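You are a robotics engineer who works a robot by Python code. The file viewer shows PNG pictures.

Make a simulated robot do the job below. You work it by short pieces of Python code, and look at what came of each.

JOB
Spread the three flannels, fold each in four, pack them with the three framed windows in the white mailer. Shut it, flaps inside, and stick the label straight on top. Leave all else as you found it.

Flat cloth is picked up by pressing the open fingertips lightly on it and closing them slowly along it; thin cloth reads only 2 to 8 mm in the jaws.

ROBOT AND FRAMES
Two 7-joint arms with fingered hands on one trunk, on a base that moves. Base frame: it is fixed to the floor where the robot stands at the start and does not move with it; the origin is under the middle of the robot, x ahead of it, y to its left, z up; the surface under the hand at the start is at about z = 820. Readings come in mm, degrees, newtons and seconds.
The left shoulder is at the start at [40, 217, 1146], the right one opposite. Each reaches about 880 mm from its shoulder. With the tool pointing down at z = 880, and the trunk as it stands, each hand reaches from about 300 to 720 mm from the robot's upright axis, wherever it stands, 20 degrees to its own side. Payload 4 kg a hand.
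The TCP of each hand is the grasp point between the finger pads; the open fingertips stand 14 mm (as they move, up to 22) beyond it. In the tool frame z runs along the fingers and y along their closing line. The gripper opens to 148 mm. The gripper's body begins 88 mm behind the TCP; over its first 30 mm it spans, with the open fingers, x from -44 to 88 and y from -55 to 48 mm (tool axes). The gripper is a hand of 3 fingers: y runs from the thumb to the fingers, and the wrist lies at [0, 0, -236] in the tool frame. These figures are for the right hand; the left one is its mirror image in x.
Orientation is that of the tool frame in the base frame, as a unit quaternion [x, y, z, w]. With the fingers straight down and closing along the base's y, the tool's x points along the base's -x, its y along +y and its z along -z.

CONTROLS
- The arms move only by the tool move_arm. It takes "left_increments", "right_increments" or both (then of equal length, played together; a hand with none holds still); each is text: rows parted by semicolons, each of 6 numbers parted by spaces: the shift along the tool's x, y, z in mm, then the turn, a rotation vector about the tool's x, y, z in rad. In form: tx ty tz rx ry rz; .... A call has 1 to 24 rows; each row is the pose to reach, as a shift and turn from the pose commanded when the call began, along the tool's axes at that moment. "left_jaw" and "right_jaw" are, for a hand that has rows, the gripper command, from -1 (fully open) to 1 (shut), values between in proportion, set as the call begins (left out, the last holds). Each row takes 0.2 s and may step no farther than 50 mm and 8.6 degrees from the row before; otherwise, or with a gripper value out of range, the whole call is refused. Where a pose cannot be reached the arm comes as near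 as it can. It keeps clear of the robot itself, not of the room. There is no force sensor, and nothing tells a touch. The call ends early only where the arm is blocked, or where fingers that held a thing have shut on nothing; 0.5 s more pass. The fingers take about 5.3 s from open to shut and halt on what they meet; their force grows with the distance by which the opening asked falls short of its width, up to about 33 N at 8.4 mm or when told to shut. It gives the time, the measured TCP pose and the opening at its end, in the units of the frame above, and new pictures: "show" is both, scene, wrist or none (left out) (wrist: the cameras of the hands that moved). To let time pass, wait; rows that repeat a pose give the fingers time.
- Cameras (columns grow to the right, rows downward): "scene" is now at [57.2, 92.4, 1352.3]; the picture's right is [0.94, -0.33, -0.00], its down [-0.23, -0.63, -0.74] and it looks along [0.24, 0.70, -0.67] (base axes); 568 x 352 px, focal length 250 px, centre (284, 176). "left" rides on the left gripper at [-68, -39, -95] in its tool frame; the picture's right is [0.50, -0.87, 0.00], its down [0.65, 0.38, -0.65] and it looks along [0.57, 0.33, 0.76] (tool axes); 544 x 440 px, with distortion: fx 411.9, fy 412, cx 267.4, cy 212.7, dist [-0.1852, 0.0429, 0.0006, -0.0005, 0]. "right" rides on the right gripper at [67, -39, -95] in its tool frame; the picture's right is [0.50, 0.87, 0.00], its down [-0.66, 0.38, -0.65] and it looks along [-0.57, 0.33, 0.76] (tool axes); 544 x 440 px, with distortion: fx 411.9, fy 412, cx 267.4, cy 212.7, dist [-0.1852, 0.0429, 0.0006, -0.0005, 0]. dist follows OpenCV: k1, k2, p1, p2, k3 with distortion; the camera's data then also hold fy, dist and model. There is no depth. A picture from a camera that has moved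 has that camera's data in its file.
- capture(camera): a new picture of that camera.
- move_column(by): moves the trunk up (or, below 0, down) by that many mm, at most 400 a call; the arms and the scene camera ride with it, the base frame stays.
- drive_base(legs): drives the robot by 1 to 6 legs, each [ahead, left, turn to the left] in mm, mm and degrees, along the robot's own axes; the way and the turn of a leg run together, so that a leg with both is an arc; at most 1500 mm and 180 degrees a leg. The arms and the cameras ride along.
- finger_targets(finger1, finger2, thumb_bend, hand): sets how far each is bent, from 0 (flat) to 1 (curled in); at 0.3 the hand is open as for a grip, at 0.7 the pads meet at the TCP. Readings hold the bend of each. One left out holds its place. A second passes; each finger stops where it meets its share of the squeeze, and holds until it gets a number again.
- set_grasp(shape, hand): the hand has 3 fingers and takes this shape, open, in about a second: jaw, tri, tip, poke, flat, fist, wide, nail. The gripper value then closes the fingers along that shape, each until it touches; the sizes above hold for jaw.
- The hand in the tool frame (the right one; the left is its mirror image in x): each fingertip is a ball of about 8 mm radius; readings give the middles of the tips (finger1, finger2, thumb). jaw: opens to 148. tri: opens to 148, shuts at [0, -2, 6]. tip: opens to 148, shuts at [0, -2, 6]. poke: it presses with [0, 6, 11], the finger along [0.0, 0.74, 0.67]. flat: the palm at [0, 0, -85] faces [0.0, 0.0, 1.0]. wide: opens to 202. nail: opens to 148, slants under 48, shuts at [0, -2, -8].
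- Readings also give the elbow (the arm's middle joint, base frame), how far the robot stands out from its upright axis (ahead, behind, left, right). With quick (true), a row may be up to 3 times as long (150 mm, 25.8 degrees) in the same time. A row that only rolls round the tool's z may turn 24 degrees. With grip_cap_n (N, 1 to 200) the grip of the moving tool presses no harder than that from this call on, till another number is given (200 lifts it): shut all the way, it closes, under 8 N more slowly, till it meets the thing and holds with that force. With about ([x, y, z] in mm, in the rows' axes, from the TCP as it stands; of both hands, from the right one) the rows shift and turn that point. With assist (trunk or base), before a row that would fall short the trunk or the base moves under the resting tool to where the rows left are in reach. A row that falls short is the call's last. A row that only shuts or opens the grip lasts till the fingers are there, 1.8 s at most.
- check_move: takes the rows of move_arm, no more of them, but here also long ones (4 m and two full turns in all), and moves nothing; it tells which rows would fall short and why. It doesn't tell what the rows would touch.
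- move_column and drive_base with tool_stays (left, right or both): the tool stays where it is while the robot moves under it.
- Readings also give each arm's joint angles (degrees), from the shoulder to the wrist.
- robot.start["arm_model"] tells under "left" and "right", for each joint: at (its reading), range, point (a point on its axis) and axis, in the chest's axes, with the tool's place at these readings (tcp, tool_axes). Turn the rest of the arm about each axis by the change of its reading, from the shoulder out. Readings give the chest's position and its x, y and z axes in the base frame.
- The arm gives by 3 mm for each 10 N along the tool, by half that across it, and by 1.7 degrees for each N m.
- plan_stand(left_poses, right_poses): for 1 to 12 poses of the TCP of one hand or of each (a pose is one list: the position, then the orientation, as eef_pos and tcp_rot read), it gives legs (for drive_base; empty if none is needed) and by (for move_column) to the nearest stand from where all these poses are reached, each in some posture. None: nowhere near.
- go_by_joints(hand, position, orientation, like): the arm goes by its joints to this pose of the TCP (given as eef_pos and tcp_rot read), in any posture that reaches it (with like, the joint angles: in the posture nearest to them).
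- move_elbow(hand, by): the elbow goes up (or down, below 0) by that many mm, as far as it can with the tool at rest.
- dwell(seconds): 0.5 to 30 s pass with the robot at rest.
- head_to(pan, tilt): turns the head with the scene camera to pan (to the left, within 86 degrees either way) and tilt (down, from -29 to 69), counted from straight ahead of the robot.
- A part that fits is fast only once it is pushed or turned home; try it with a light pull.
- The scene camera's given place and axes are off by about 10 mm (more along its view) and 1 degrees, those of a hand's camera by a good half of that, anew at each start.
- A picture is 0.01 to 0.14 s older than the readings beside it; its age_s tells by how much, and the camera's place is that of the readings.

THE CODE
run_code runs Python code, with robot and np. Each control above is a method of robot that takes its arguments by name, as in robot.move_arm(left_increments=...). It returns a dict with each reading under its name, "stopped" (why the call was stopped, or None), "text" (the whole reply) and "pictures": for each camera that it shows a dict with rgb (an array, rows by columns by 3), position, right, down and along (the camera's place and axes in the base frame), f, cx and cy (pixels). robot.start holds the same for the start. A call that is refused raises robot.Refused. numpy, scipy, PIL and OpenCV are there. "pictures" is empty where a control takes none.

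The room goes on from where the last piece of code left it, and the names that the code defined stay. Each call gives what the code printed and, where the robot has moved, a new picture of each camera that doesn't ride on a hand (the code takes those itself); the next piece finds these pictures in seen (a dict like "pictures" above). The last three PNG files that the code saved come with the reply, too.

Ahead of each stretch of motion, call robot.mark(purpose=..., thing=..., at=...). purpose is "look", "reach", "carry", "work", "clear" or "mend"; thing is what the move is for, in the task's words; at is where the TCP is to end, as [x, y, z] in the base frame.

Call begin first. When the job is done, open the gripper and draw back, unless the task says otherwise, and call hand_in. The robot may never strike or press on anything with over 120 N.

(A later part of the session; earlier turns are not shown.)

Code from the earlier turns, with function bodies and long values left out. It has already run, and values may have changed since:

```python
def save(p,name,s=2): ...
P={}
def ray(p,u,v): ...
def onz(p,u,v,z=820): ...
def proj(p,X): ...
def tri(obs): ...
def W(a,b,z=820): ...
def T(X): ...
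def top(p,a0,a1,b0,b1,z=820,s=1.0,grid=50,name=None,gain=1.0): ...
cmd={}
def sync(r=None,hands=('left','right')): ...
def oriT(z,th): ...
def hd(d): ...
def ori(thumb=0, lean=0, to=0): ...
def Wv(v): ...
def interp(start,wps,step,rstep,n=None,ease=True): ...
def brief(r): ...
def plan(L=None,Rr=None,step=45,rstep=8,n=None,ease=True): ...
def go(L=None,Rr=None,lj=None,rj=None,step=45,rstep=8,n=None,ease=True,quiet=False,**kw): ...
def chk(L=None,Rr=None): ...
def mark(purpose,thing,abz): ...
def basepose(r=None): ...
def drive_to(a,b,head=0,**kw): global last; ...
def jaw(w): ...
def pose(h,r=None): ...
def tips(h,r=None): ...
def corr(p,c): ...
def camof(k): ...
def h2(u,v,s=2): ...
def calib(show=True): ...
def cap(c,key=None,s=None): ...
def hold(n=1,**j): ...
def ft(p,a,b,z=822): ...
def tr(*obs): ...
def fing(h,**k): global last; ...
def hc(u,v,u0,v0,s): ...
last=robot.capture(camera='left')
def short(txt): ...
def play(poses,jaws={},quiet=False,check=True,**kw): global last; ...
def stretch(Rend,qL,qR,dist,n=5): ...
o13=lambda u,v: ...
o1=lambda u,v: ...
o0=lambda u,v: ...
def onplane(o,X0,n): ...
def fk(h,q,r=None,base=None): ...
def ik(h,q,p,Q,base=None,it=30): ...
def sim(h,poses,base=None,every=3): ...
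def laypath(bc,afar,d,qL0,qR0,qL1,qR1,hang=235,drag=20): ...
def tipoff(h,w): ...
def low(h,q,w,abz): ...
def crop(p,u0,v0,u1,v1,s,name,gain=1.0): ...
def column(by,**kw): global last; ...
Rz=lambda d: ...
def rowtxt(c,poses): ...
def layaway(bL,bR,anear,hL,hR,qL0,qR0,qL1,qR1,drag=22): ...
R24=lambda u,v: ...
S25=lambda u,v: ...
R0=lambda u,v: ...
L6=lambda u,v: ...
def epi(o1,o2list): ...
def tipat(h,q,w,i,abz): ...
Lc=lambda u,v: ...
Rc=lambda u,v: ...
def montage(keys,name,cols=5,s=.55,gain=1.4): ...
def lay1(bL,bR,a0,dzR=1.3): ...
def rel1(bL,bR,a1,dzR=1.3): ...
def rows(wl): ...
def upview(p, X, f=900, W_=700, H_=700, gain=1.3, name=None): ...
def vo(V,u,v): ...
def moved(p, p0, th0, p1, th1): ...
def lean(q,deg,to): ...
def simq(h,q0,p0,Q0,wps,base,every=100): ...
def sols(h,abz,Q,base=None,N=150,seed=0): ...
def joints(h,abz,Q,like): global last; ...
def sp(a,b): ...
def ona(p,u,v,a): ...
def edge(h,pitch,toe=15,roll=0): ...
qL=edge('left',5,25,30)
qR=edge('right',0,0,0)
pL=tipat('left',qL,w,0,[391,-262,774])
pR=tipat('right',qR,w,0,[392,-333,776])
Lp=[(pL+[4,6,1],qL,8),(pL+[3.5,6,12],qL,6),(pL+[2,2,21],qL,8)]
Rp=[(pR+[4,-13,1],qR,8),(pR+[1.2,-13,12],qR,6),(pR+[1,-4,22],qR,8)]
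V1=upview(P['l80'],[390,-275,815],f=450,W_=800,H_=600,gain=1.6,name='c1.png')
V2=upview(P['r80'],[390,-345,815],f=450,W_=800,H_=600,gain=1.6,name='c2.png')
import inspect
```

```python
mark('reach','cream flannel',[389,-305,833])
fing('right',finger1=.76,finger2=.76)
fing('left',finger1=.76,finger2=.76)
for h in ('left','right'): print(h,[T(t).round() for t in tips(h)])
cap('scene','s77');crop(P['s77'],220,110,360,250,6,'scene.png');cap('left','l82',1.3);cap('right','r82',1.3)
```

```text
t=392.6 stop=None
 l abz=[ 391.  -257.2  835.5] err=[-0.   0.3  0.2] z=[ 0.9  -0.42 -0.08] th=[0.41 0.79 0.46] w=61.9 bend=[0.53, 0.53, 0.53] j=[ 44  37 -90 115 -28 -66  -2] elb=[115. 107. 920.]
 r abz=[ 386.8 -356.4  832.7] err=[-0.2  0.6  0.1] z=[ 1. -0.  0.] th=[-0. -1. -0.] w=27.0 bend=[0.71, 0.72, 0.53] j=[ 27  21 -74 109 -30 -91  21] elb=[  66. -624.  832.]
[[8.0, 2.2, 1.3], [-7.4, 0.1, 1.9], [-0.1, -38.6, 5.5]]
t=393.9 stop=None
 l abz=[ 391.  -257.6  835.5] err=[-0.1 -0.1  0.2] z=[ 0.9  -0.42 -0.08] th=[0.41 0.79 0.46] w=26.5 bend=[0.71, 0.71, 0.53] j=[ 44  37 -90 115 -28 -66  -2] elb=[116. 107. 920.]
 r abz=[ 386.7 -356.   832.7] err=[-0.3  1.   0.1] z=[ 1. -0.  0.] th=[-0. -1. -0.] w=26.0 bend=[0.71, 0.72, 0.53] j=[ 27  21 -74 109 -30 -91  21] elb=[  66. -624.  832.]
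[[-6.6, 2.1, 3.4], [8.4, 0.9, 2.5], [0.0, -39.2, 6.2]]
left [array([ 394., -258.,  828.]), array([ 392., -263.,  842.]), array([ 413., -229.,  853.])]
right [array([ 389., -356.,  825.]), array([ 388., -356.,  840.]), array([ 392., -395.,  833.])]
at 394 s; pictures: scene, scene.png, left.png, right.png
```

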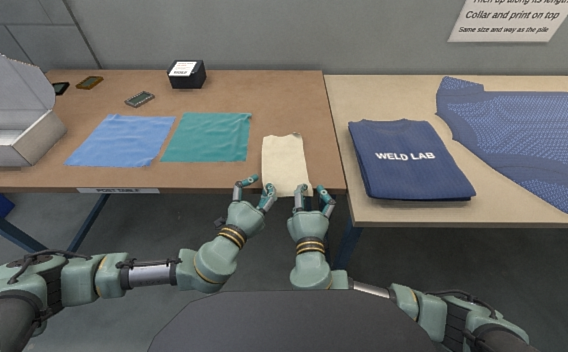

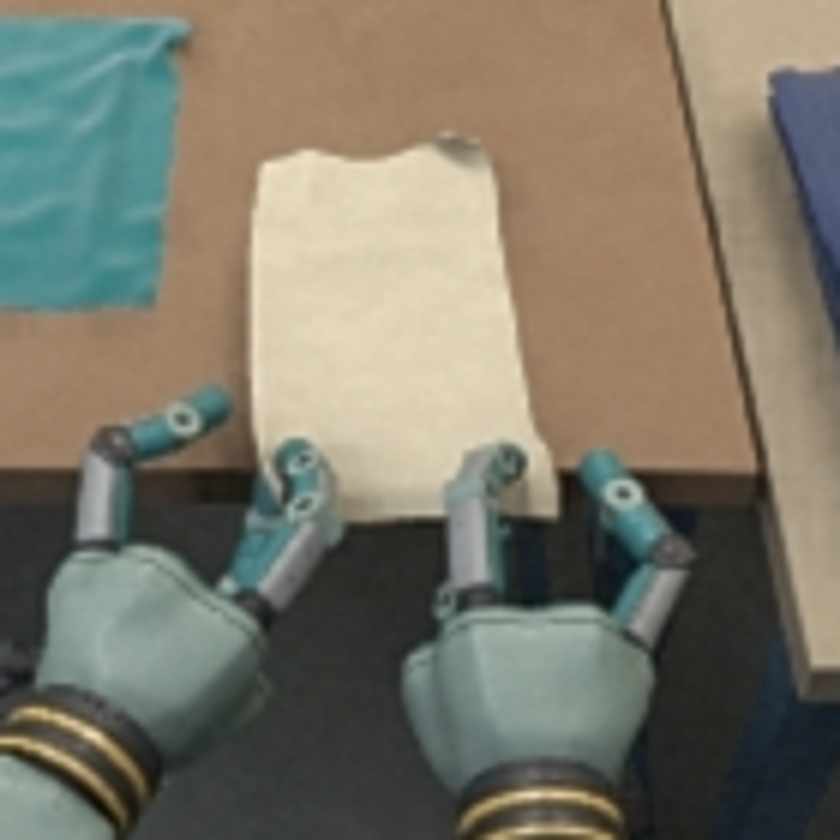

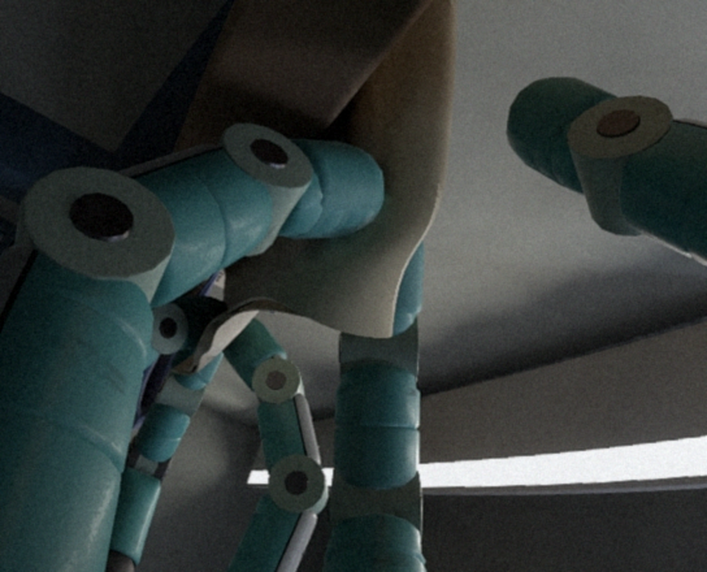

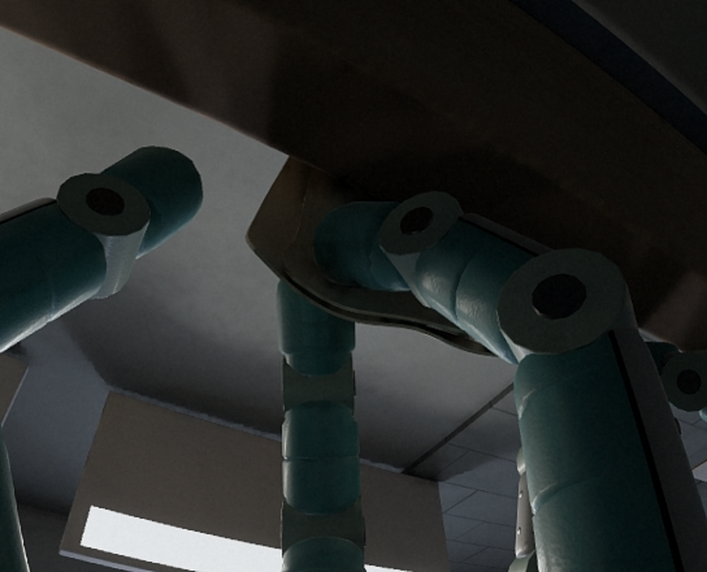

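```python
bL,bR=-257.5,-356.5
def EL(p,toe=22,roll=0): return edge('left',p,toe,roll)
def ER(p,toe=5,roll=0): return edge('right',p,toe,roll)
Lw=[([394,bL,880],EL(15,24,20)),([396,bL,960],EL(35,22,5)),([388,bL,1070],EL(50))]
Rw=[([391,bR,880],ER(13,2)),([394,bR,960],ER(35,4)),([388,bR,1070],ER(50))]
prof=[(386,1018,50),(402,1014,52),(455,1000,55),(502,968,58),(535,918,58),(500,925,52),(455,915,42),(415,890,30),(392,858,18),(385,838,10)]
pp=plan(Lw+[([a,bL,z],EL(p)) for a,z,p in prof],Rw+[([a,bR,z],ER(p)) for a,z,p in prof],step=35)
for h in pp: sim(h,pp[h],every=2)
print([j['range'] for j in robot.start['arm_model']['right']['joints']] if 'joints' in robot.start['arm_model']['right'] else robot.start['arm_model']['right'].keys())
```

```text
l 0 [ 392. -257.  846.] q [ 45  38 -89 117 -22 -66  -3] e0 elb [119. 108. 927.] wr [ 179. -159.  873.]
l 2 [ 394. -258.  887.] q [ 50  38 -83 126   4 -73  -4] e0 elb [136. 112. 950.] wr [ 187. -163.  948.]
l 4 [ 395. -258.  928.] q [ 57  37 -75 131  33 -86   1] e0 elb [164. 104. 981.] wr [ 201. -168. 1028.]
l 6 [ 395. -258.  977.] q [ 67  35 -69 131  60 -95  11] e0 elb [ 193.   97. 1030.] wr [ 221. -170. 1109.]
l 8 [ 390. -258. 1044.] q [  81   34  -66  126   86 -101   17] e0 elb [ 215.   91. 1105.] wr [ 239. -170. 1202.]
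l 10 [ 386. -258. 1029.] q [  80   34  -66  125   88 -100   18] e0 elb [ 214.   91. 1101.] wr [ 246. -169. 1196.]
l 12 [ 441. -258. 1004.] q [ 77  31 -64 110  88 -95   5] e0 elb [ 220.   75. 1082.] wr [ 313. -169. 1181.]
l 14 [ 498. -258.  971.] q [ 74  26 -63  93  88 -89 -10] e0 elb [ 230.   47. 1065.] wr [ 382. -169. 1155.]
l 16 [ 532. -258.  919.] q [ 69  23 -62  84  81 -82 -20] e0 elb [ 229.   28. 1035.] wr [ 415. -169. 1103.]
l 18 [ 466. -258.  917.] q [ 61  31 -63 110  61 -82  -5] e0 elb [192.  73. 996.] wr [ 310. -169. 1071.]
l 20 [ 414. -258.  888.] q [ 46  34 -65 124  31 -79   0] e0 elb [138.  89. 931.] wr [ 223. -169.  995.]
l 22 [ 388. -258.  848.] q [ 32  34 -68 121  -7 -64   2] e0 elb [ 77.  91. 879.] wr [ 176. -169.  900.]
l 23 [ 385. -258.  838.] q [ 29  34 -68 119 -17 -60   4] e0 elb [ 64.  89. 869.] wr [ 170. -169.  876.]
r 0 [ 388. -357.  846.] q [ 28  21 -72 113 -23 -92  16] e0 elb [  72. -625.  835.] wr [ 153. -359.  860.]
r 2 [ 392. -356.  898.] q [  31   17  -59  126    8 -106    0] e0 elb [  96. -605.  843.] wr [ 168. -366.  970.]
r 4 [ 394. -356.  950.] q [  34    3  -38  129   40 -135   -7] e0 elb [ 123. -522.  851.] wr [ 195. -372. 1075.]
r 6 [ 391. -356. 1011.] q [  38  -23  -12  127   49 -164  -19] e21 elb [ 129. -375.  898.] wr [ 221. -385. 1162.]
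r 8 [ 388. -356. 1066.] q [  58  -23   13  128   21 -164  -49] e239 elb [ 203. -387.  989.] wr [ 229. -493. 1247.]
r 10 [ 401. -356. 1014.] q [  48  -23    6  122   35 -164  -37] e158 elb [ 169. -384.  937.] wr [ 264. -457. 1189.]
r 12 [ 461. -357.  996.] q [  51  -23   -2  102   54 -164  -17] e13 elb [ 178. -380.  953.] wr [ 330. -385. 1187.]
r 14 [ 509. -356.  957.] q [  54  -12  -12   88   55 -143  -18] e0 elb [ 203. -443.  954.] wr [ 385. -377. 1156.]
r 16 [ 519. -356.  921.] q [  50   -7  -19   88   50 -129  -23] e0 elb [ 195. -471.  932.] wr [ 385. -377. 1114.]
r 18 [ 457. -357.  915.] q [  37   -3  -27  112   42 -126  -21] e0 elb [ 138. -494.  866.] wr [ 284. -377. 1074.]
r 20 [ 411. -356.  885.] q [  26    8  -41  123   19 -104  -19] e0 elb [  77. -557.  823.] wr [ 204. -377.  995.]
r 22 [ 388. -356.  847.] q [ 18  17 -53 119 -12 -81 -10] e0 elb [  29. -605.  809.] wr [ 160. -377.  902.]
r 23 [ 385. -356.  838.] q [ 17  18 -55 117 -20 -76  -6] e0 elb [  20. -611.  807.] wr [ 154. -377.  879.]
dict_keys(['at', 'range', 'point', 'axis', 'slides', 'tcp', 'tool_axes'])
at 394 s; pictures: none, as the robot has not moved
```

```python
print(np.round(robot.start['arm_model']['right']['range']))
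def mk(tL,tR,pk,rollR=0):
    Lw=[([394,bL,880],EL(15*pk,24,20)),([396,bL,960],EL(30*pk,tL,5)),([388,bL,1070],EL(40*pk,tL))]
    Rw=[([391,bR,880],ER(13*pk,tR*.4,rollR*.3)),([394,bR,960],ER(30*pk,tR*.8,rollR*.7)),([388,bR,1070],ER(40*pk,tR,rollR))]
    prof=[(386,1018,42),(402,1014,44),(455,1000,48),(502,968,52),(535,918,52),(500,925,47),(455,915,40),(415,890,30),(392,858,18),(385,838,10)]
    return plan(Lw+[([a,bL,z],EL(p*pk,tL)) for a,z,p in prof],Rw+[([a,bR,z],ER(p*pk,tR,rollR)) for a,z,p in prof],step=35)
def chk(pp):
    n=len(next(iter(pp.values()))); idx=sorted(set(np.linspace(0,n-1,min(n,24)).round().astype(int)))
    r=robot.check_move(**{h+'_increments':rowtxt(cmd[h],[p[i] for i in idx]) for h,p in pp.items()}); return r['text']
for tL,tR,pk in ((18,15,1),(18,15,.7),(20,20,1)):
    pp=mk(tL,tR,pk); print(tL,tR,pk,chk(pp)[:600]); sim('right',pp['right'],every=3)
```

```text
[[ -66.  170.]
 [ -23.  147.]
 [-147.  147.]
 [   2.  144.]
 [-164.  164.]
 [-164.  164.]
 [-172.  172.]]
18 15 1 every row is in reach
left fingertips at the last pose, as now bent (base frame): [[459.0, -78.0, 831.0], [461.0, -77.0, 845.0], [458.0, -38.0, 835.0]]
right fingertips at the last pose, as now bent (base frame): [[497.0, -166.0, 830.0], [500.0, -166.0, 845.0], [526.0, -194.0, 835.0]]
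r 0 [ 388. -357.  845.] q [ 28  21 -73 113 -24 -91  16] e0 elb [  73. -630.  837.] wr [ 153. -363.  859.]
r 3 [ 393. -356.  930.] q [  36   19  -53  131   28 -110   -1] e0 elb [ 123. -622.  869.] wr [ 180. -396. 1023.]
r 6 [ 390. -357. 1027.] q [  49    7  -32  132   82 -154   17] e0 elb [ 190. -553.  920.] wr [ 205. -413. 1161.]
r 9 [ 387. -357. 1018.] q [  50    7  -31  130   96 -163   27] e0 elb [ 196. -555.  929.] wr [ 219. -417. 1170.]
r 12 [ 477. -357.  985.] q [  50   -3  -18  105   71 -141  -11] e0 elb [ 196. -498.  928.] wr [ 330. -417. 1159.]
r 15 [ 528. -356.  919.] q [  49    1  -21   90   56 -115  -29] e0 elb [ 192. -517.  921.] wr [ 385. -417. 1096.]
r 18 [ 437. -357.  903.] q [  30    6  -28  120   41 -106  -29] e0 elb [ 103. -549.  838.] wr [ 251. -417. 1035.]
r 21 [ 388. -357.  847.] q [ 11  16 -39 121  -5 -61 -32] e0 elb [ -12. -604.  795.] wr [ 167. -417.  901.]
r 22 [ 385. -356.  838.] q [  8  16 -40 119 -14 -53 -31] e0 elb [ -28. -605.  792.] wr [ 161. -417.  877.]
18 15 0.7 every row is in reach
left fingertips at the last pose, as now bent (base frame): [[459.0, -78.0, 831.0], [461.0, -77.0, 846.0], [458.0, -38.0, 836.0]]
right fingertips at the last pose, as now bent (base frame): [[497.0, -166.0, 830.0], [500.0, -166.0, 845.0], [527.0, -194.0, 836.0]]
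r 0 [ 388. -357.  849.] q [ 29  22 -73 113 -23 -90  16] e0 elb [  75. -633.  839.] wr [ 153. -365.  862.]
r 3 [ 394. -356.  950.] q [  38   21  -55  133   25 -106   -1] e0 elb [ 129. -634.  878.] wr [ 176. -402. 1027.]
r 6 [ 389. -357. 1050.] q [  49   11  -37  136   66 -141    7] e0 elb [ 189. -573.  922.] wr [ 185. -415. 1153.]
r 9 [ 414. -356. 1011.] q [  46   13  -36  130   61 -128   -1] e0 elb [ 177. -585.  910.] wr [ 219. -417. 1130.]
r 12 [ 503. -357.  967.] q [  49   13  -37  107   52 -104  -18] e0 elb [ 188. -590.  926.] wr [ 319. -417. 1102.]
r 15 [ 494. -356.  924.] q [ 42  15 -40 109  41 -93 -22] e0 elb [ 157. -602.  893.] wr [ 301. -417. 1045.]
r 18 [ 407. -356.  879.] q [ 24  21 -47 124   9 -78 -19] e0 elb [  59. -633.  831.] wr [ 191. -417.  950.]
r 20 [ 385. -356.  838.] q [ 14  23 -51 117 -23 -57 -13] e0 elb [   3. -643.  811.] wr [ 159. -417.  866.]
20 20 1 every row is in reach
left fingertips at the last pose, as now bent (base frame): [[459.0, -78.0, 831.0], [461.0, -77.0, 845.0], [460.0, -38.0, 835.0]]
right fingertips at the last pose, as now bent (base frame): [[497.0, -166.0, 830.0], [500.0, -165.0, 845.0], [529.0, -191.0, 835.0]]
r 0 [ 388. -357.  844.] q [ 28  22 -73 113 -24 -90  17] e0 elb [  73. -632.  838.] wr [ 153. -365.  857.]
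r 3 [ 393. -356.  926.] q [  38   24  -57  131   27 -103    0] e0 elb [ 125. -647.  881.] wr [ 180. -408. 1015.]
r 6 [ 391. -357. 1022.] q [  54   19  -42  133   75 -131   13] e0 elb [ 197. -626.  954.] wr [ 208. -430. 1153.]
r 9 [ 386. -357. 1020.] q [  56   20  -40  130   85 -133   16] e0 elb [ 203. -629.  966.] wr [ 221. -437. 1168.]
r 12 [ 475. -357.  986.] q [  55   14  -33  106   78 -120   -7] e0 elb [ 209. -594.  960.] wr [ 332. -437. 1155.]
r 15 [ 530. -357.  919.] q [  52   10  -32   90   65 -103  -27] e0 elb [ 201. -574.  940.] wr [ 392. -437. 1092.]
r 18 [ 437. -357.  904.] q [ 34  16 -35 119  46 -98 -23] e0 elb [ 119. -608.  861.] wr [ 257. -437. 1033.]
r 21 [ 388. -356.  847.] q [ 13  21 -41 121  -1 -57 -31] e0 elb [  -0. -636.  808.] wr [ 173. -437.  900.]
r 22 [ 385. -356.  838.] q [ 10  21 -41 119 -10 -49 -31] e0 elb [ -17. -634.  802.] wr [ 167. -437.  876.]
at 394 s; pictures: scene
```

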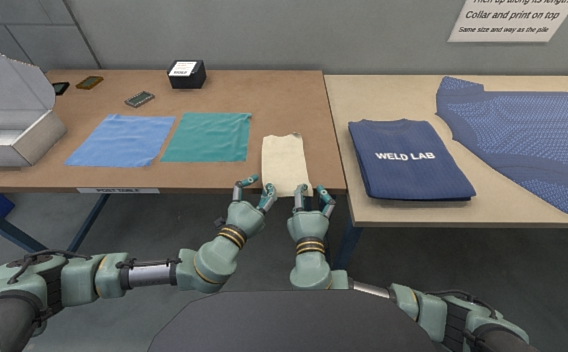

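```python
tL,tR=18,15
mark('work','cream flannel',[378,-307,1066])
go([([395,bL,880],EL(12,24,20),25),([396,bL,960],EL(24,tL,5),35),([388,bL,1040],EL(32,tL),35),([378,bL,1066],EL(33,tL),25)],
   [([391,bR,880],ER(11,6),25),([394,bR,960],ER(24,12),35),([388,bR,1040],ER(32,tR),35),([378,bR,1066],ER(33,tR),25)])
cap('scene','s78');crop(P['s78'],180,90,400,290,4.5,'scene.png');cap('left','l83',1.3);cap('right','r83',1.3)
```

```text
t=397.0 stop=None
 l abz=[ 378.1 -257.3 1065.9] err=[ 0.1  0.2 -0.1] z=[ 0.8  -0.31 -0.52] th=[ 0.26  0.95 -0.17] w=26.0 bend=[0.71, 0.71, 0.53] j=[  74   28  -59  137   80 -123   29] elb=[ 225.   61. 1063.]
 r abz=[ 378.2 -356.7 1065.7] err=[ 0.2 -0.2 -0.3] z=[ 0.81  0.26 -0.53] th=[ 0.22 -0.97 -0.14] w=26.0 bend=[0.72, 0.72, 0.53] j=[  61   16  -42  137   91 -152   32] elb=[ 221. -605.  988.]
at 398 s; pictures: scene, scene.png, left.png, right.png
```

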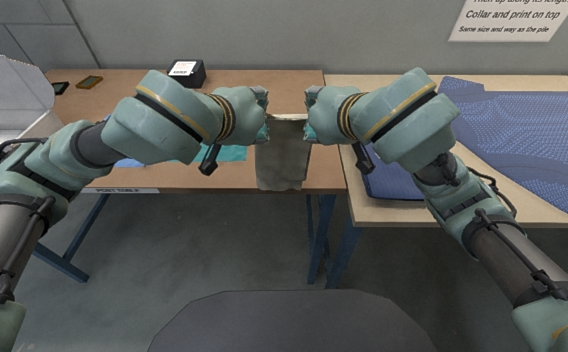

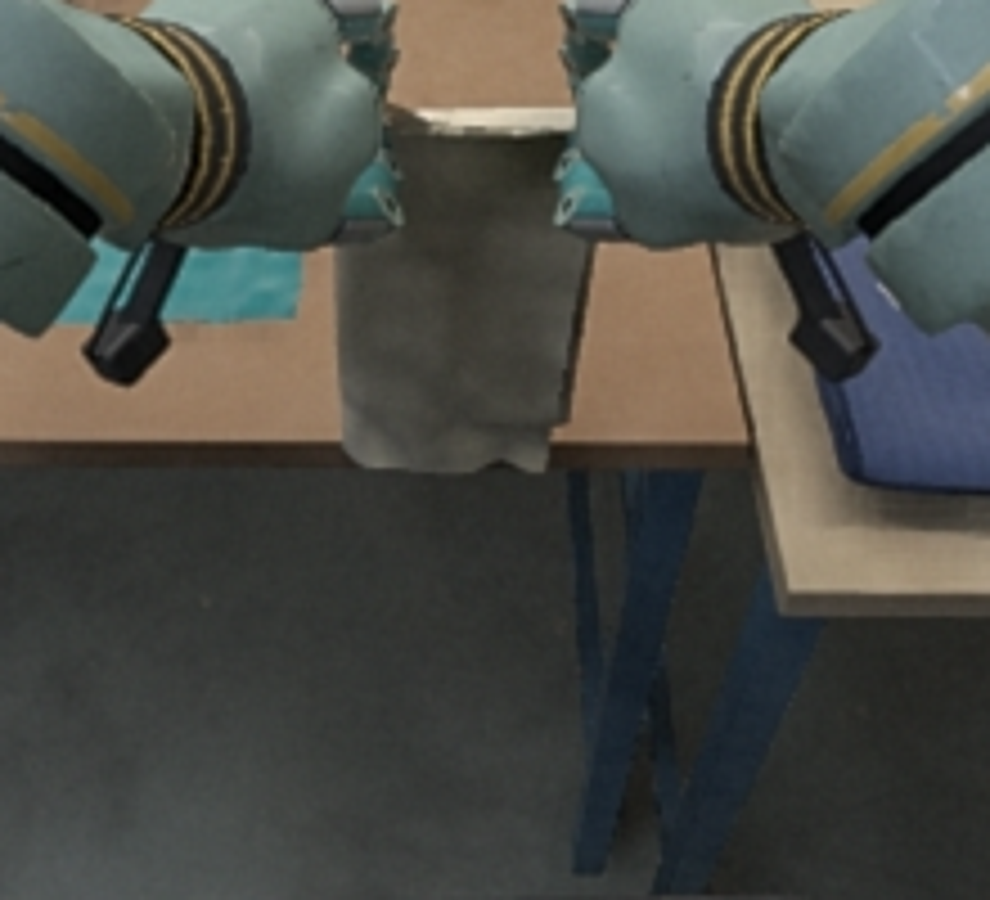

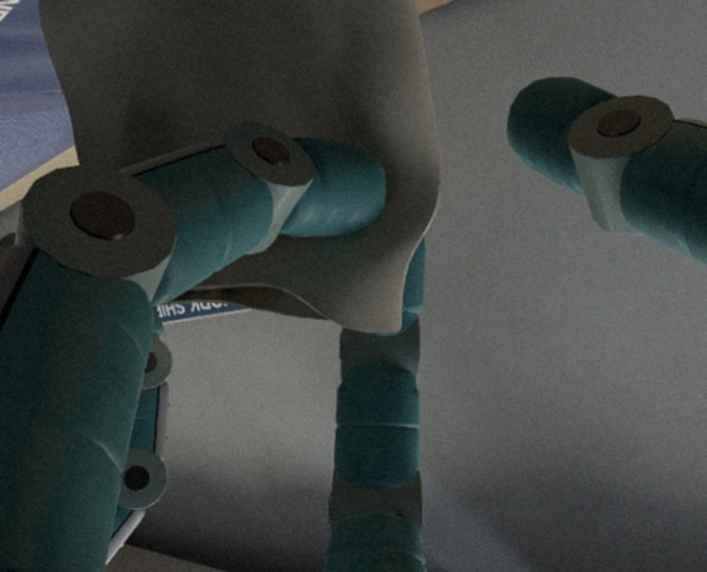

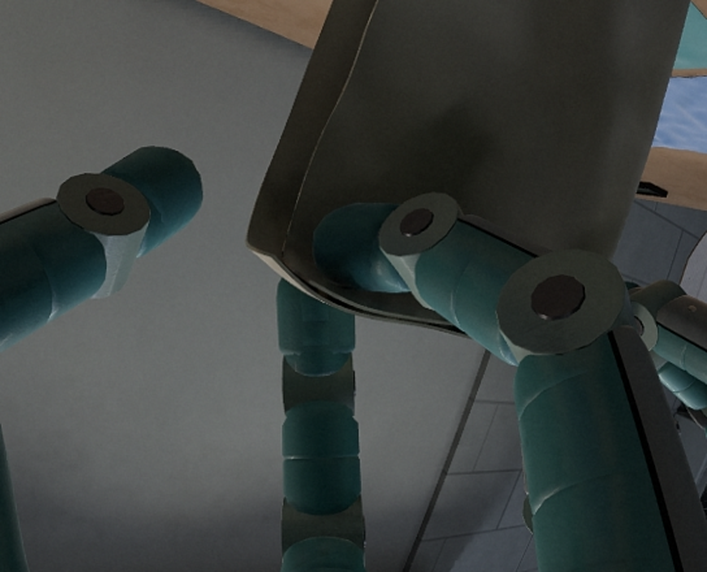

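```python
p=P['s78']
for (u,v) in ((355,465),(450,471),(545,470),(568,420)):
    uu,vv=180+u/4.5-.4,90+v/4.5-.4
    print([ona(p,uu,vv,a).round() for a in (375,390,400)])
print(T(onz(p,180+250/4.5-.4,90+442/4.5-.4)).round(),T(onz(p,180+650/4.5-.4,90+442/4.5-.4)).round(), T(p['position']).round())
```

```text
[array([ 375., -240.,  832.]), array([ 390., -238.,  813.]), array([ 400., -236.,  801.])]
[array([ 375., -294.,  826.]), array([ 390., -294.,  806.]), array([ 400., -293.,  793.])]
[array([ 375., -348.,  825.]), array([ 390., -350.,  806.]), array([ 400., -351.,  793.])]
[array([ 375., -359.,  870.]), array([ 390., -361.,  852.]), array([ 400., -363.,  840.])]
[ 403. -175.  820.] [ 399. -412.  820.] [ -21. -301. 1338.]
at 398 s; pictures: none, as the robot has not moved
```

```python
prof=[(380,1035,33,22),(394,1019,34,18),(444,1009,38,26),(494,966,42,28),(522,926,44,24),(530,908,44,15)]
mark('work','cream flannel',[530,-307,908])
go([([a,bL,z],EL(p,tL),v) for a,z,p,v in prof],[([a,bR,z],ER(p,tR),v) for a,z,p,v in prof])
cap('scene','s79');crop(P['s79'],200,80,380,240,5.5,'scene.png');cap('left','l84',1.3);cap('right','r84',1.3)
```

```text
t=401.5 stop=None
 l abz=[ 530.1 -257.6  908. ] err=[ 0.1 -0.1  0. ] z=[ 0.68 -0.31 -0.66] th=[ 0.23  0.95 -0.21] w=26.0 bend=[0.71, 0.71, 0.53] j=[ 60  23 -58  96  59 -82 -14] elb=[207.  32. 985.]
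 r abz=[ 529.1 -356.9  908. ] err=[-0.9 -0.4  0. ] z=[ 0.7   0.26 -0.67] th=[ 0.19 -0.97 -0.18] w=26.0 bend=[0.72, 0.72, 0.53] j=[ 50  14 -40  97  54 -96 -21] elb=[ 191. -593.  932.]
at 401 s; pictures: scene, scene.png, left.png, right.png
```

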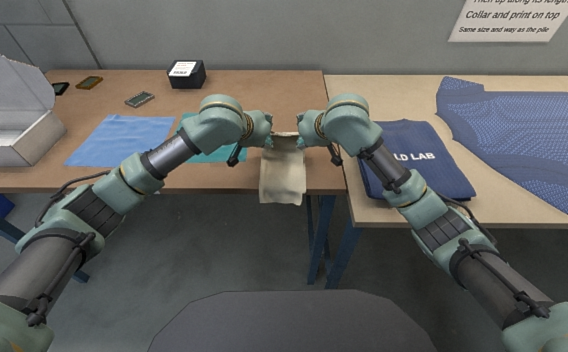

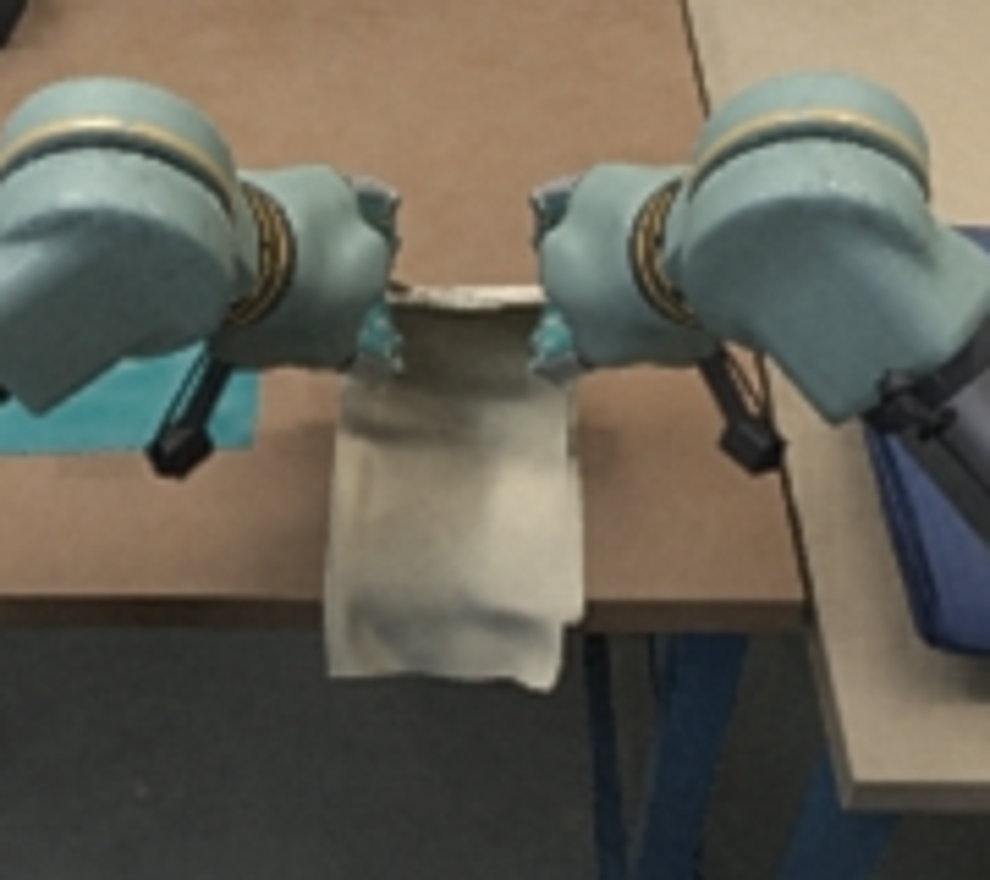

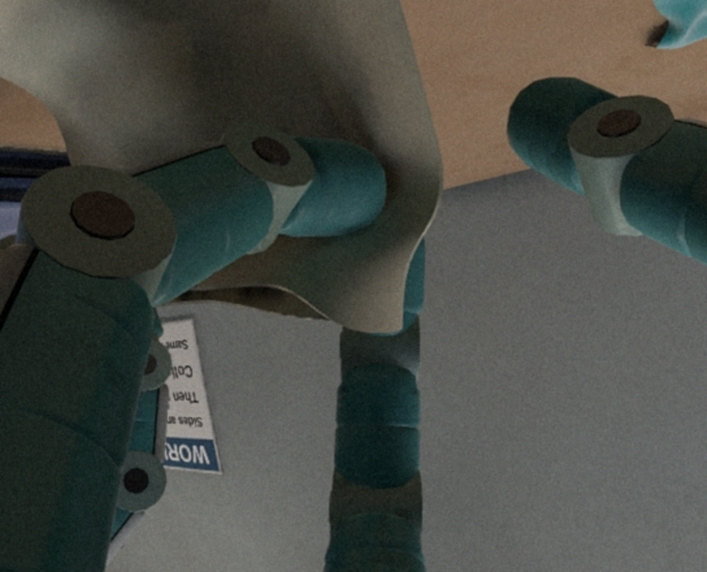

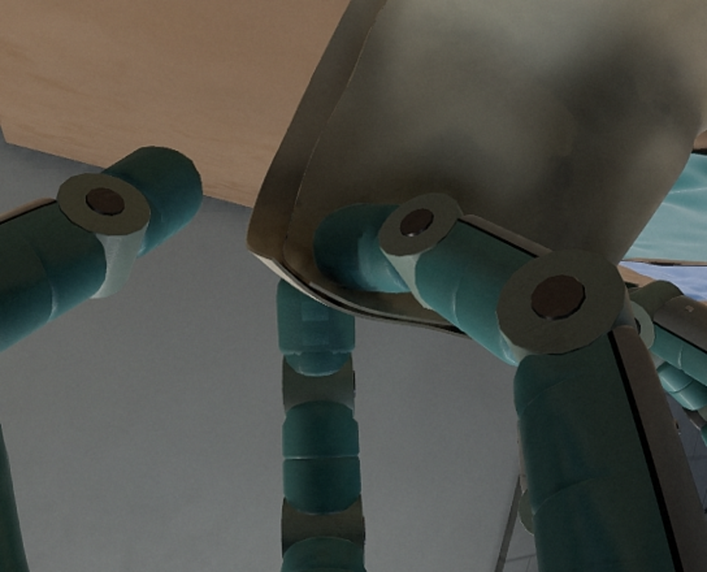

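```python
prof=[(499,922,42,18),(452,920,36,24),(416,899,28,24),(391,867,20,20),(380,836,14,12)]
mark('work','cream flannel',[380,-307,836])
go([([a,bL,z],EL(p,tL),v) for a,z,p,v in prof],[([a,bR,z],ER(p,tR),v) for a,z,p,v in prof])
cap('scene','s80');crop(P['s80'],220,120,350,230,7,'scene.png');cap('left','l85',1.3);cap('right','r85',1.3)
```

```text
t=405.1 stop=None
 l abz=[ 379.5 -257.9  836.1] err=[-0.5 -0.4  0.1] z=[ 0.92 -0.31 -0.23] th=[ 0.3   0.95 -0.07] w=26.0 bend=[0.71, 0.71, 0.53] j=[ 29  31 -68 122  -9 -71   3] elb=[ 68.  77. 862.]
 r abz=[ 380.1 -356.9  836.3] err=[ 0.1 -0.4  0.3] z=[ 0.94  0.26 -0.24] th=[ 0.25 -0.97 -0.06] w=26.0 bend=[0.71, 0.72, 0.53] j=[ 19  26 -55 122  -9 -69 -10] elb=[  28. -657.  827.]
at 405 s; pictures: scene, scene.png, left.png, right.png
```

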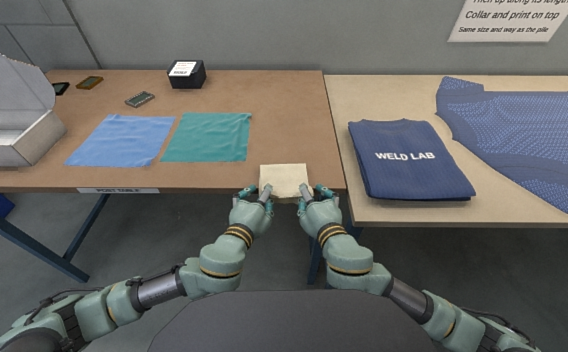

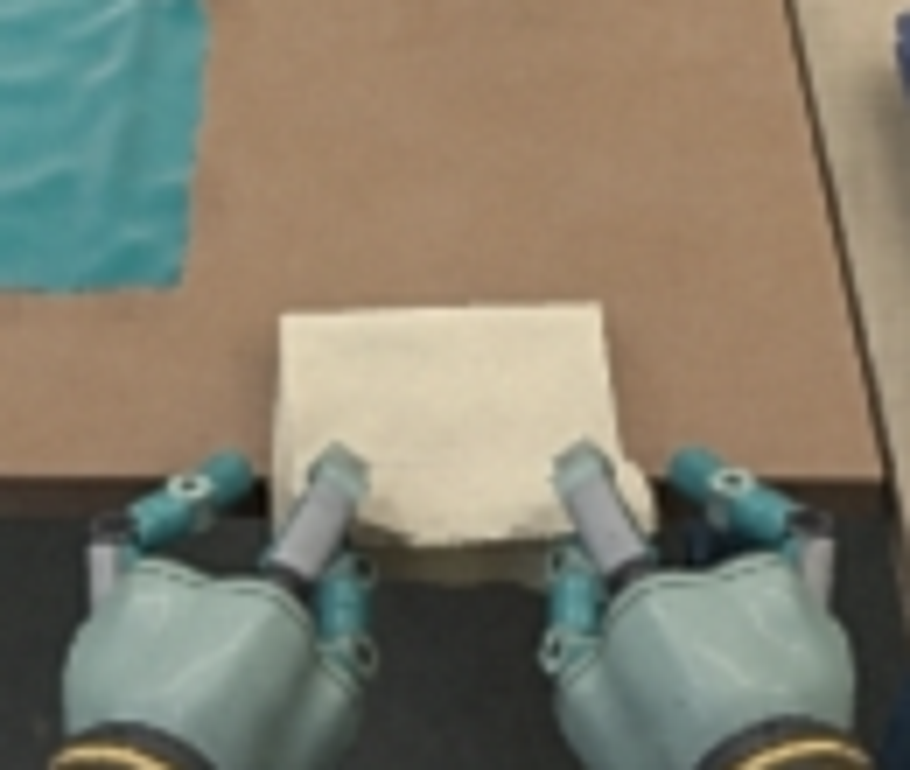

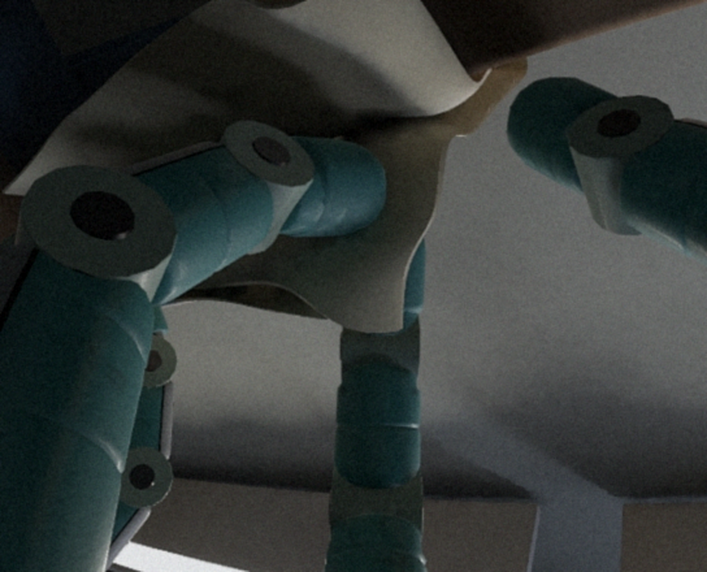

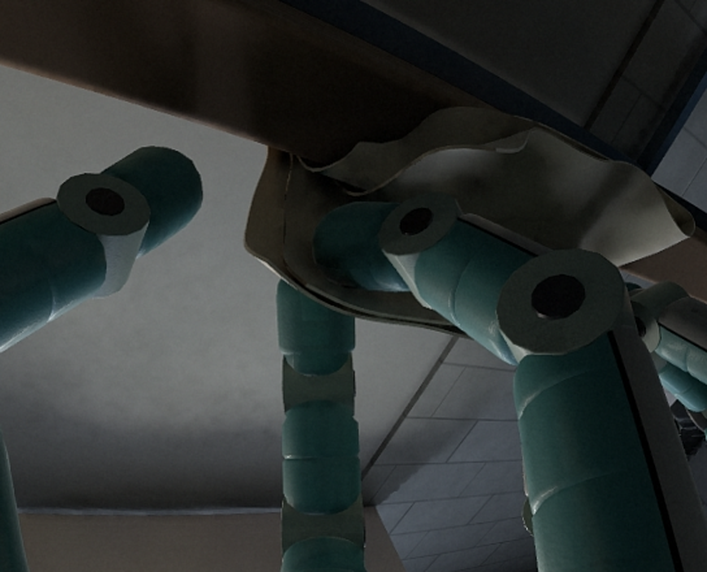

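```python
p=P['s80']
f=lambda u,v,z: T(onz(p,220+u/7-.43,120+v/7-.43,z)).round(1)
print('fold',f(282,316,826),f(600,302,826),'edge',f(150,477,820),f(750,478,820),'held end',f(450,545,836))
print('bottom end',[ona(p,220+450/7-.43,120+582/7-.43,a).round() for a in (375,385,392)])
print('sides',f(275,470,826),f(620,450,826))
```

```text
fold [ 482.4 -237.8  826. ] [ 488.2 -368.5  826. ] edge [ 403.1 -190.9  820. ] [ 398.6 -419.7  820. ] held end [ 356.7 -304.8  836. ]
bottom end [array([ 375., -305.,  788.]), array([ 385., -305.,  774.]), array([ 392., -305.,  765.])]
sides [ 400.8 -239.1  826. ] [ 408.4 -370.5  826. ]
at 405 s; pictures: none, as the robot has not moved
```

```python
prof=[(392,866,20,25),(425,897,28,35),(480,912,38,40),(540,900,44,32),(574,888,46,16)]
mark('work','cream flannel',[574,-307,888])
go([([a,bL,z],EL(p,tL),v) for a,z,p,v in prof],[([a,bR,z],ER(p,tR),v) for a,z,p,v in prof])
cap('scene','s81');crop(P['s81'],220,110,350,220,7,'scene.png')
```

```text
t=407.7 stop=None
 l abz=[ 574.2 -258.3  888.2] err=[ 0.2 -0.8  0.2] z=[ 0.66 -0.31 -0.68] th=[ 0.22  0.95 -0.22] w=26.0 bend=[0.71, 0.71, 0.53] j=[ 62  19 -58  82  60 -74 -24] elb=[220.   9. 993.]
 r abz=[ 574.4 -356.9  888.6] err=[ 0.4 -0.4  0.6] z=[ 0.67  0.26 -0.69] th=[ 0.18 -0.97 -0.18] w=26.0 bend=[0.72, 0.72, 0.53] j=[ 55  12 -42  82  54 -86 -29] elb=[ 207. -580.  953.]
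at 408 s; pictures: scene, scene.png
```

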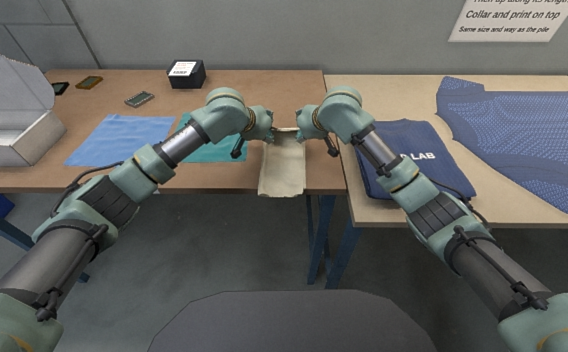

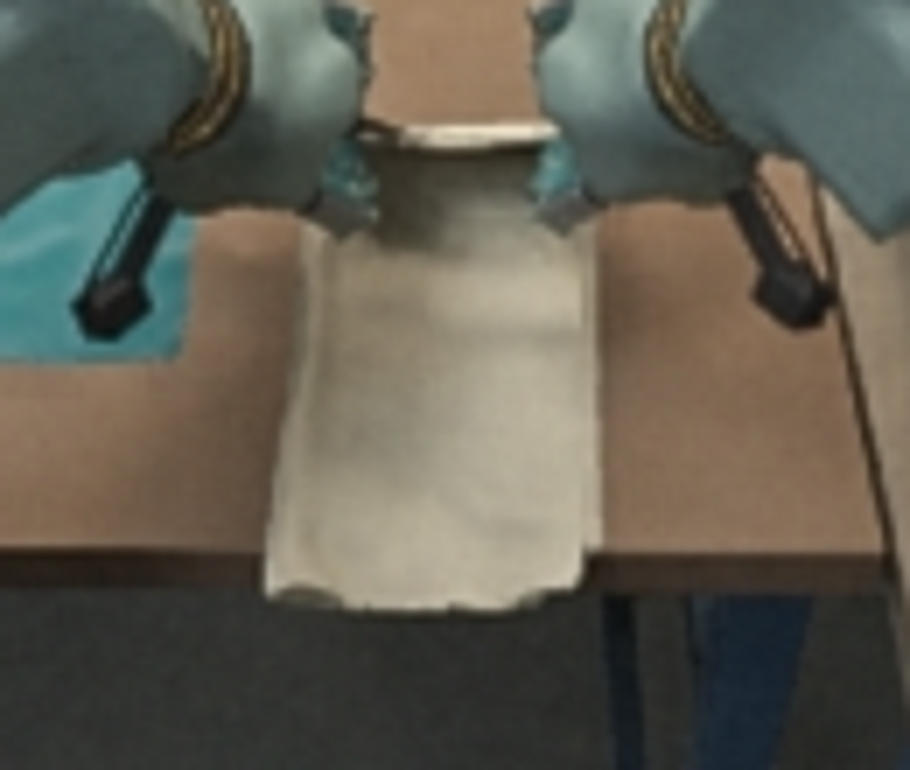

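```python
prof=[(548,906,44,20),(512,922,42,26),(468,920,38,26),(432,899,33,24),(407,869,28,20),(396,842,25,12)]
mark('work','cream flannel',[396,-307,842])
go([([a,bL,z],EL(p,tL),v) for a,z,p,v in prof],[([a,bR,z],ER(p,tR),v) for a,z,p,v in prof])
cap('scene','s82');crop(P['s82'],220,120,350,230,7,'scene.png');cap('left','l86',1.3);cap('right','r86',1.3)
p=P['s82']
```

```text
t=410.8 stop=None
 l abz=[ 396.1 -257.7  842.1] err=[ 0.1 -0.2  0.1] z=[ 0.86 -0.31 -0.4 ] th=[ 0.28  0.95 -0.13] w=26.0 bend=[0.71, 0.71, 0.53] j=[ 36  31 -66 123  14 -79   1] elb=[102.  75. 884.]
 r abz=[ 396.4 -356.3  842.1] err=[0.4 0.2 0.1] z=[ 0.87  0.26 -0.41] th=[ 0.23 -0.97 -0.11] w=26.0 bend=[0.71, 0.72, 0.53] j=[ 25  24 -52 123  14 -83 -13] elb=[  65. -646.  839.]
at 411 s; pictures: scene, scene.png, left.png, right.png
```

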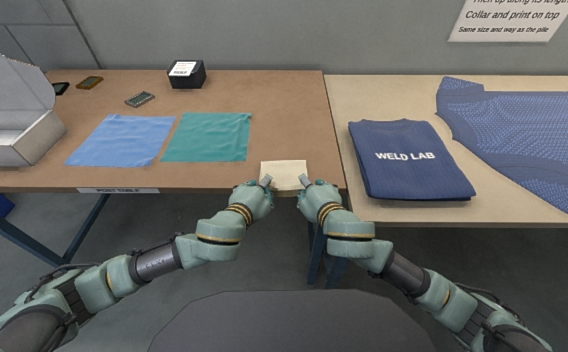

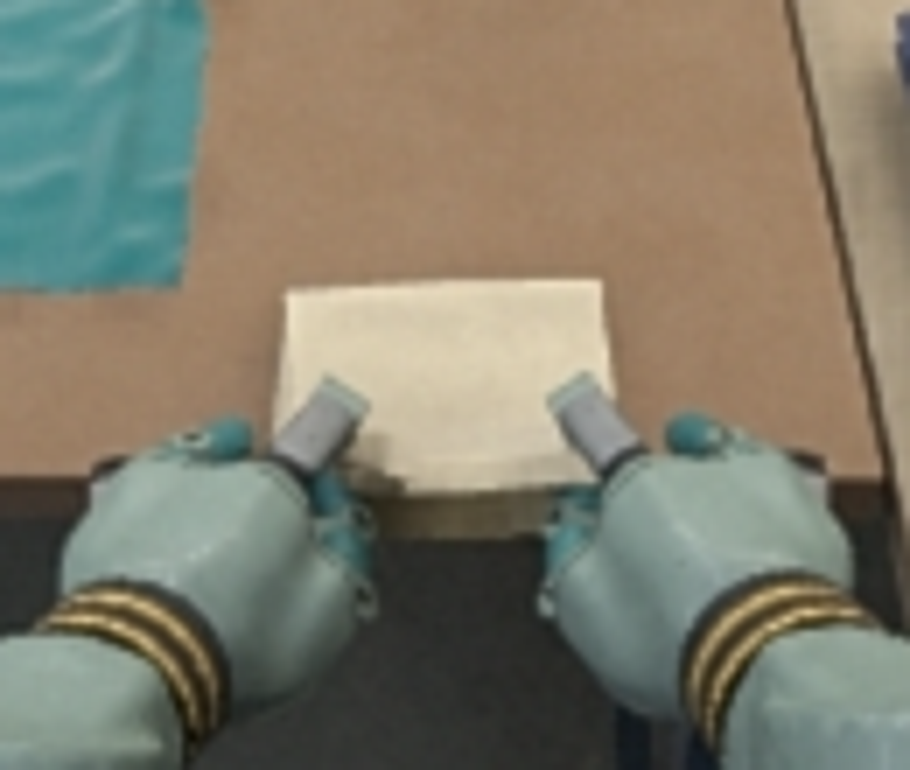

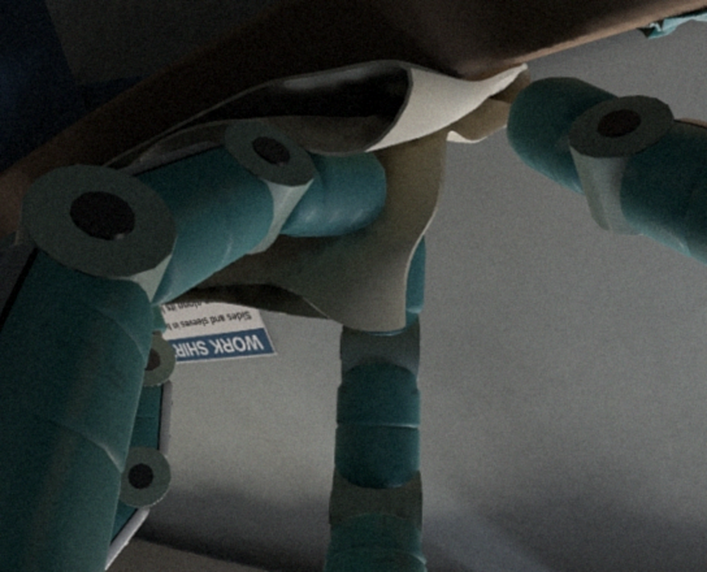

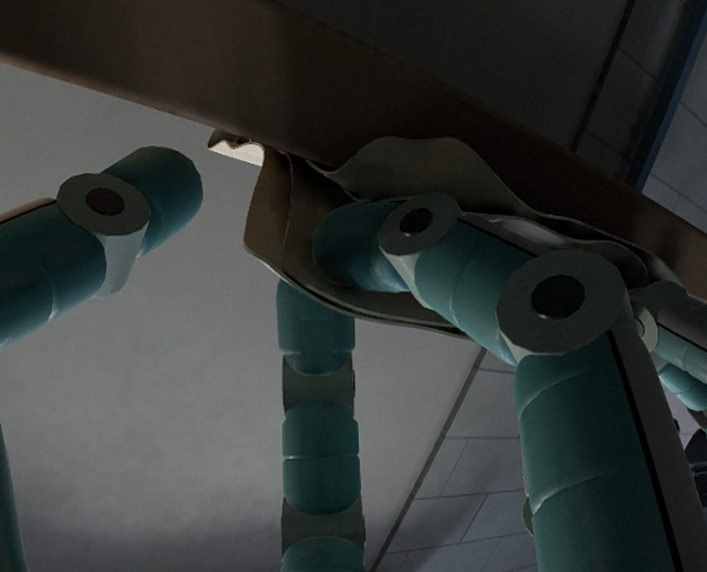

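```python
mark('clear','cream flannel',[350,-307,848])
fing('right',finger1=.70,finger2=.58)
fing('left',finger1=.70,finger2=.58)
go([([384,bL+14,842],EL(25,tL),10),([368,bL+24,843],EL(25,tL),14),([345,bL+28,852],EL(27,tL),22)],
   [([384,bR-14,842],ER(25,tR),10),([368,bR-24,843],ER(25,tR),14),([345,bR-28,852],ER(27,tR),22)])
cap('scene','s83');crop(P['s83'],220,120,350,230,7,'scene.png');cap('left','l87',1.3);cap('right','r87',1.3)
```

```text
t=411.6 stop=None
 l abz=[ 396.2 -257.7  842.5] err=[ 0.2 -0.2  0.5] z=[ 0.86 -0.31 -0.4 ] th=[ 0.28  0.95 -0.13] w=25.7 bend=[0.71, 0.71, 0.53] j=[ 36  31 -66 123  14 -80   1] elb=[102.  75. 884.]
 r abz=[ 396.4 -356.4  842.3] err=[0.4 0.1 0.3] z=[ 0.87  0.26 -0.41] th=[ 0.23 -0.97 -0.11] w=28.6 bend=[0.7, 0.57, 0.53] j=[ 26  24 -52 124  14 -83 -13] elb=[  65. -646.  839.]
[[8.1, 4.2, 6.0], [-27.1, 15.9, 6.8], [-0.1, -38.6, 5.5]]
t=412.5 stop=None
 l abz=[ 396.2 -257.8  842.5] err=[ 0.2 -0.3  0.5] z=[ 0.86 -0.31 -0.4 ] th=[ 0.28  0.95 -0.13] w=29.4 bend=[0.7, 0.58, 0.53] j=[ 36  31 -66 123  14 -80   1] elb=[102.  75. 884.]
 r abz=[ 396.4 -356.4  842.3] err=[0.4 0.1 0.3] z=[ 0.87  0.26 -0.41] th=[ 0.23 -0.97 -0.11] w=28.6 bend=[0.7, 0.57, 0.53] j=[ 26  24 -52 124  14 -83 -13] elb=[  65. -646.  839.]
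[[-6.9, 4.2, 6.4], [26.4, 15.0, 5.9], [0.4, -40.2, 6.2]]
t=414.3 stop=None
 l abz=[ 344.9 -229.6  852.3] err=[-0.1 -0.1  0.3] z=[ 0.85 -0.31 -0.44] th=[ 0.28  0.95 -0.14] w=29.4 bend=[0.7, 0.57, 0.53] j=[ 31  36 -64 135  18 -87   2] elb=[ 73. 104. 883.]
 r abz=[ 345.5 -385.2  852.6] err=[ 0.5 -0.7  0.6] z=[ 0.86  0.26 -0.44] th=[ 0.23 -0.97 -0.12] w=28.6 bend=[0.7, 0.57, 0.53] j=[ 20  28 -49 135  19 -90 -11] elb=[  33. -674.  836.]
at 414 s; pictures: scene, scene.png, left.png, right.png
```

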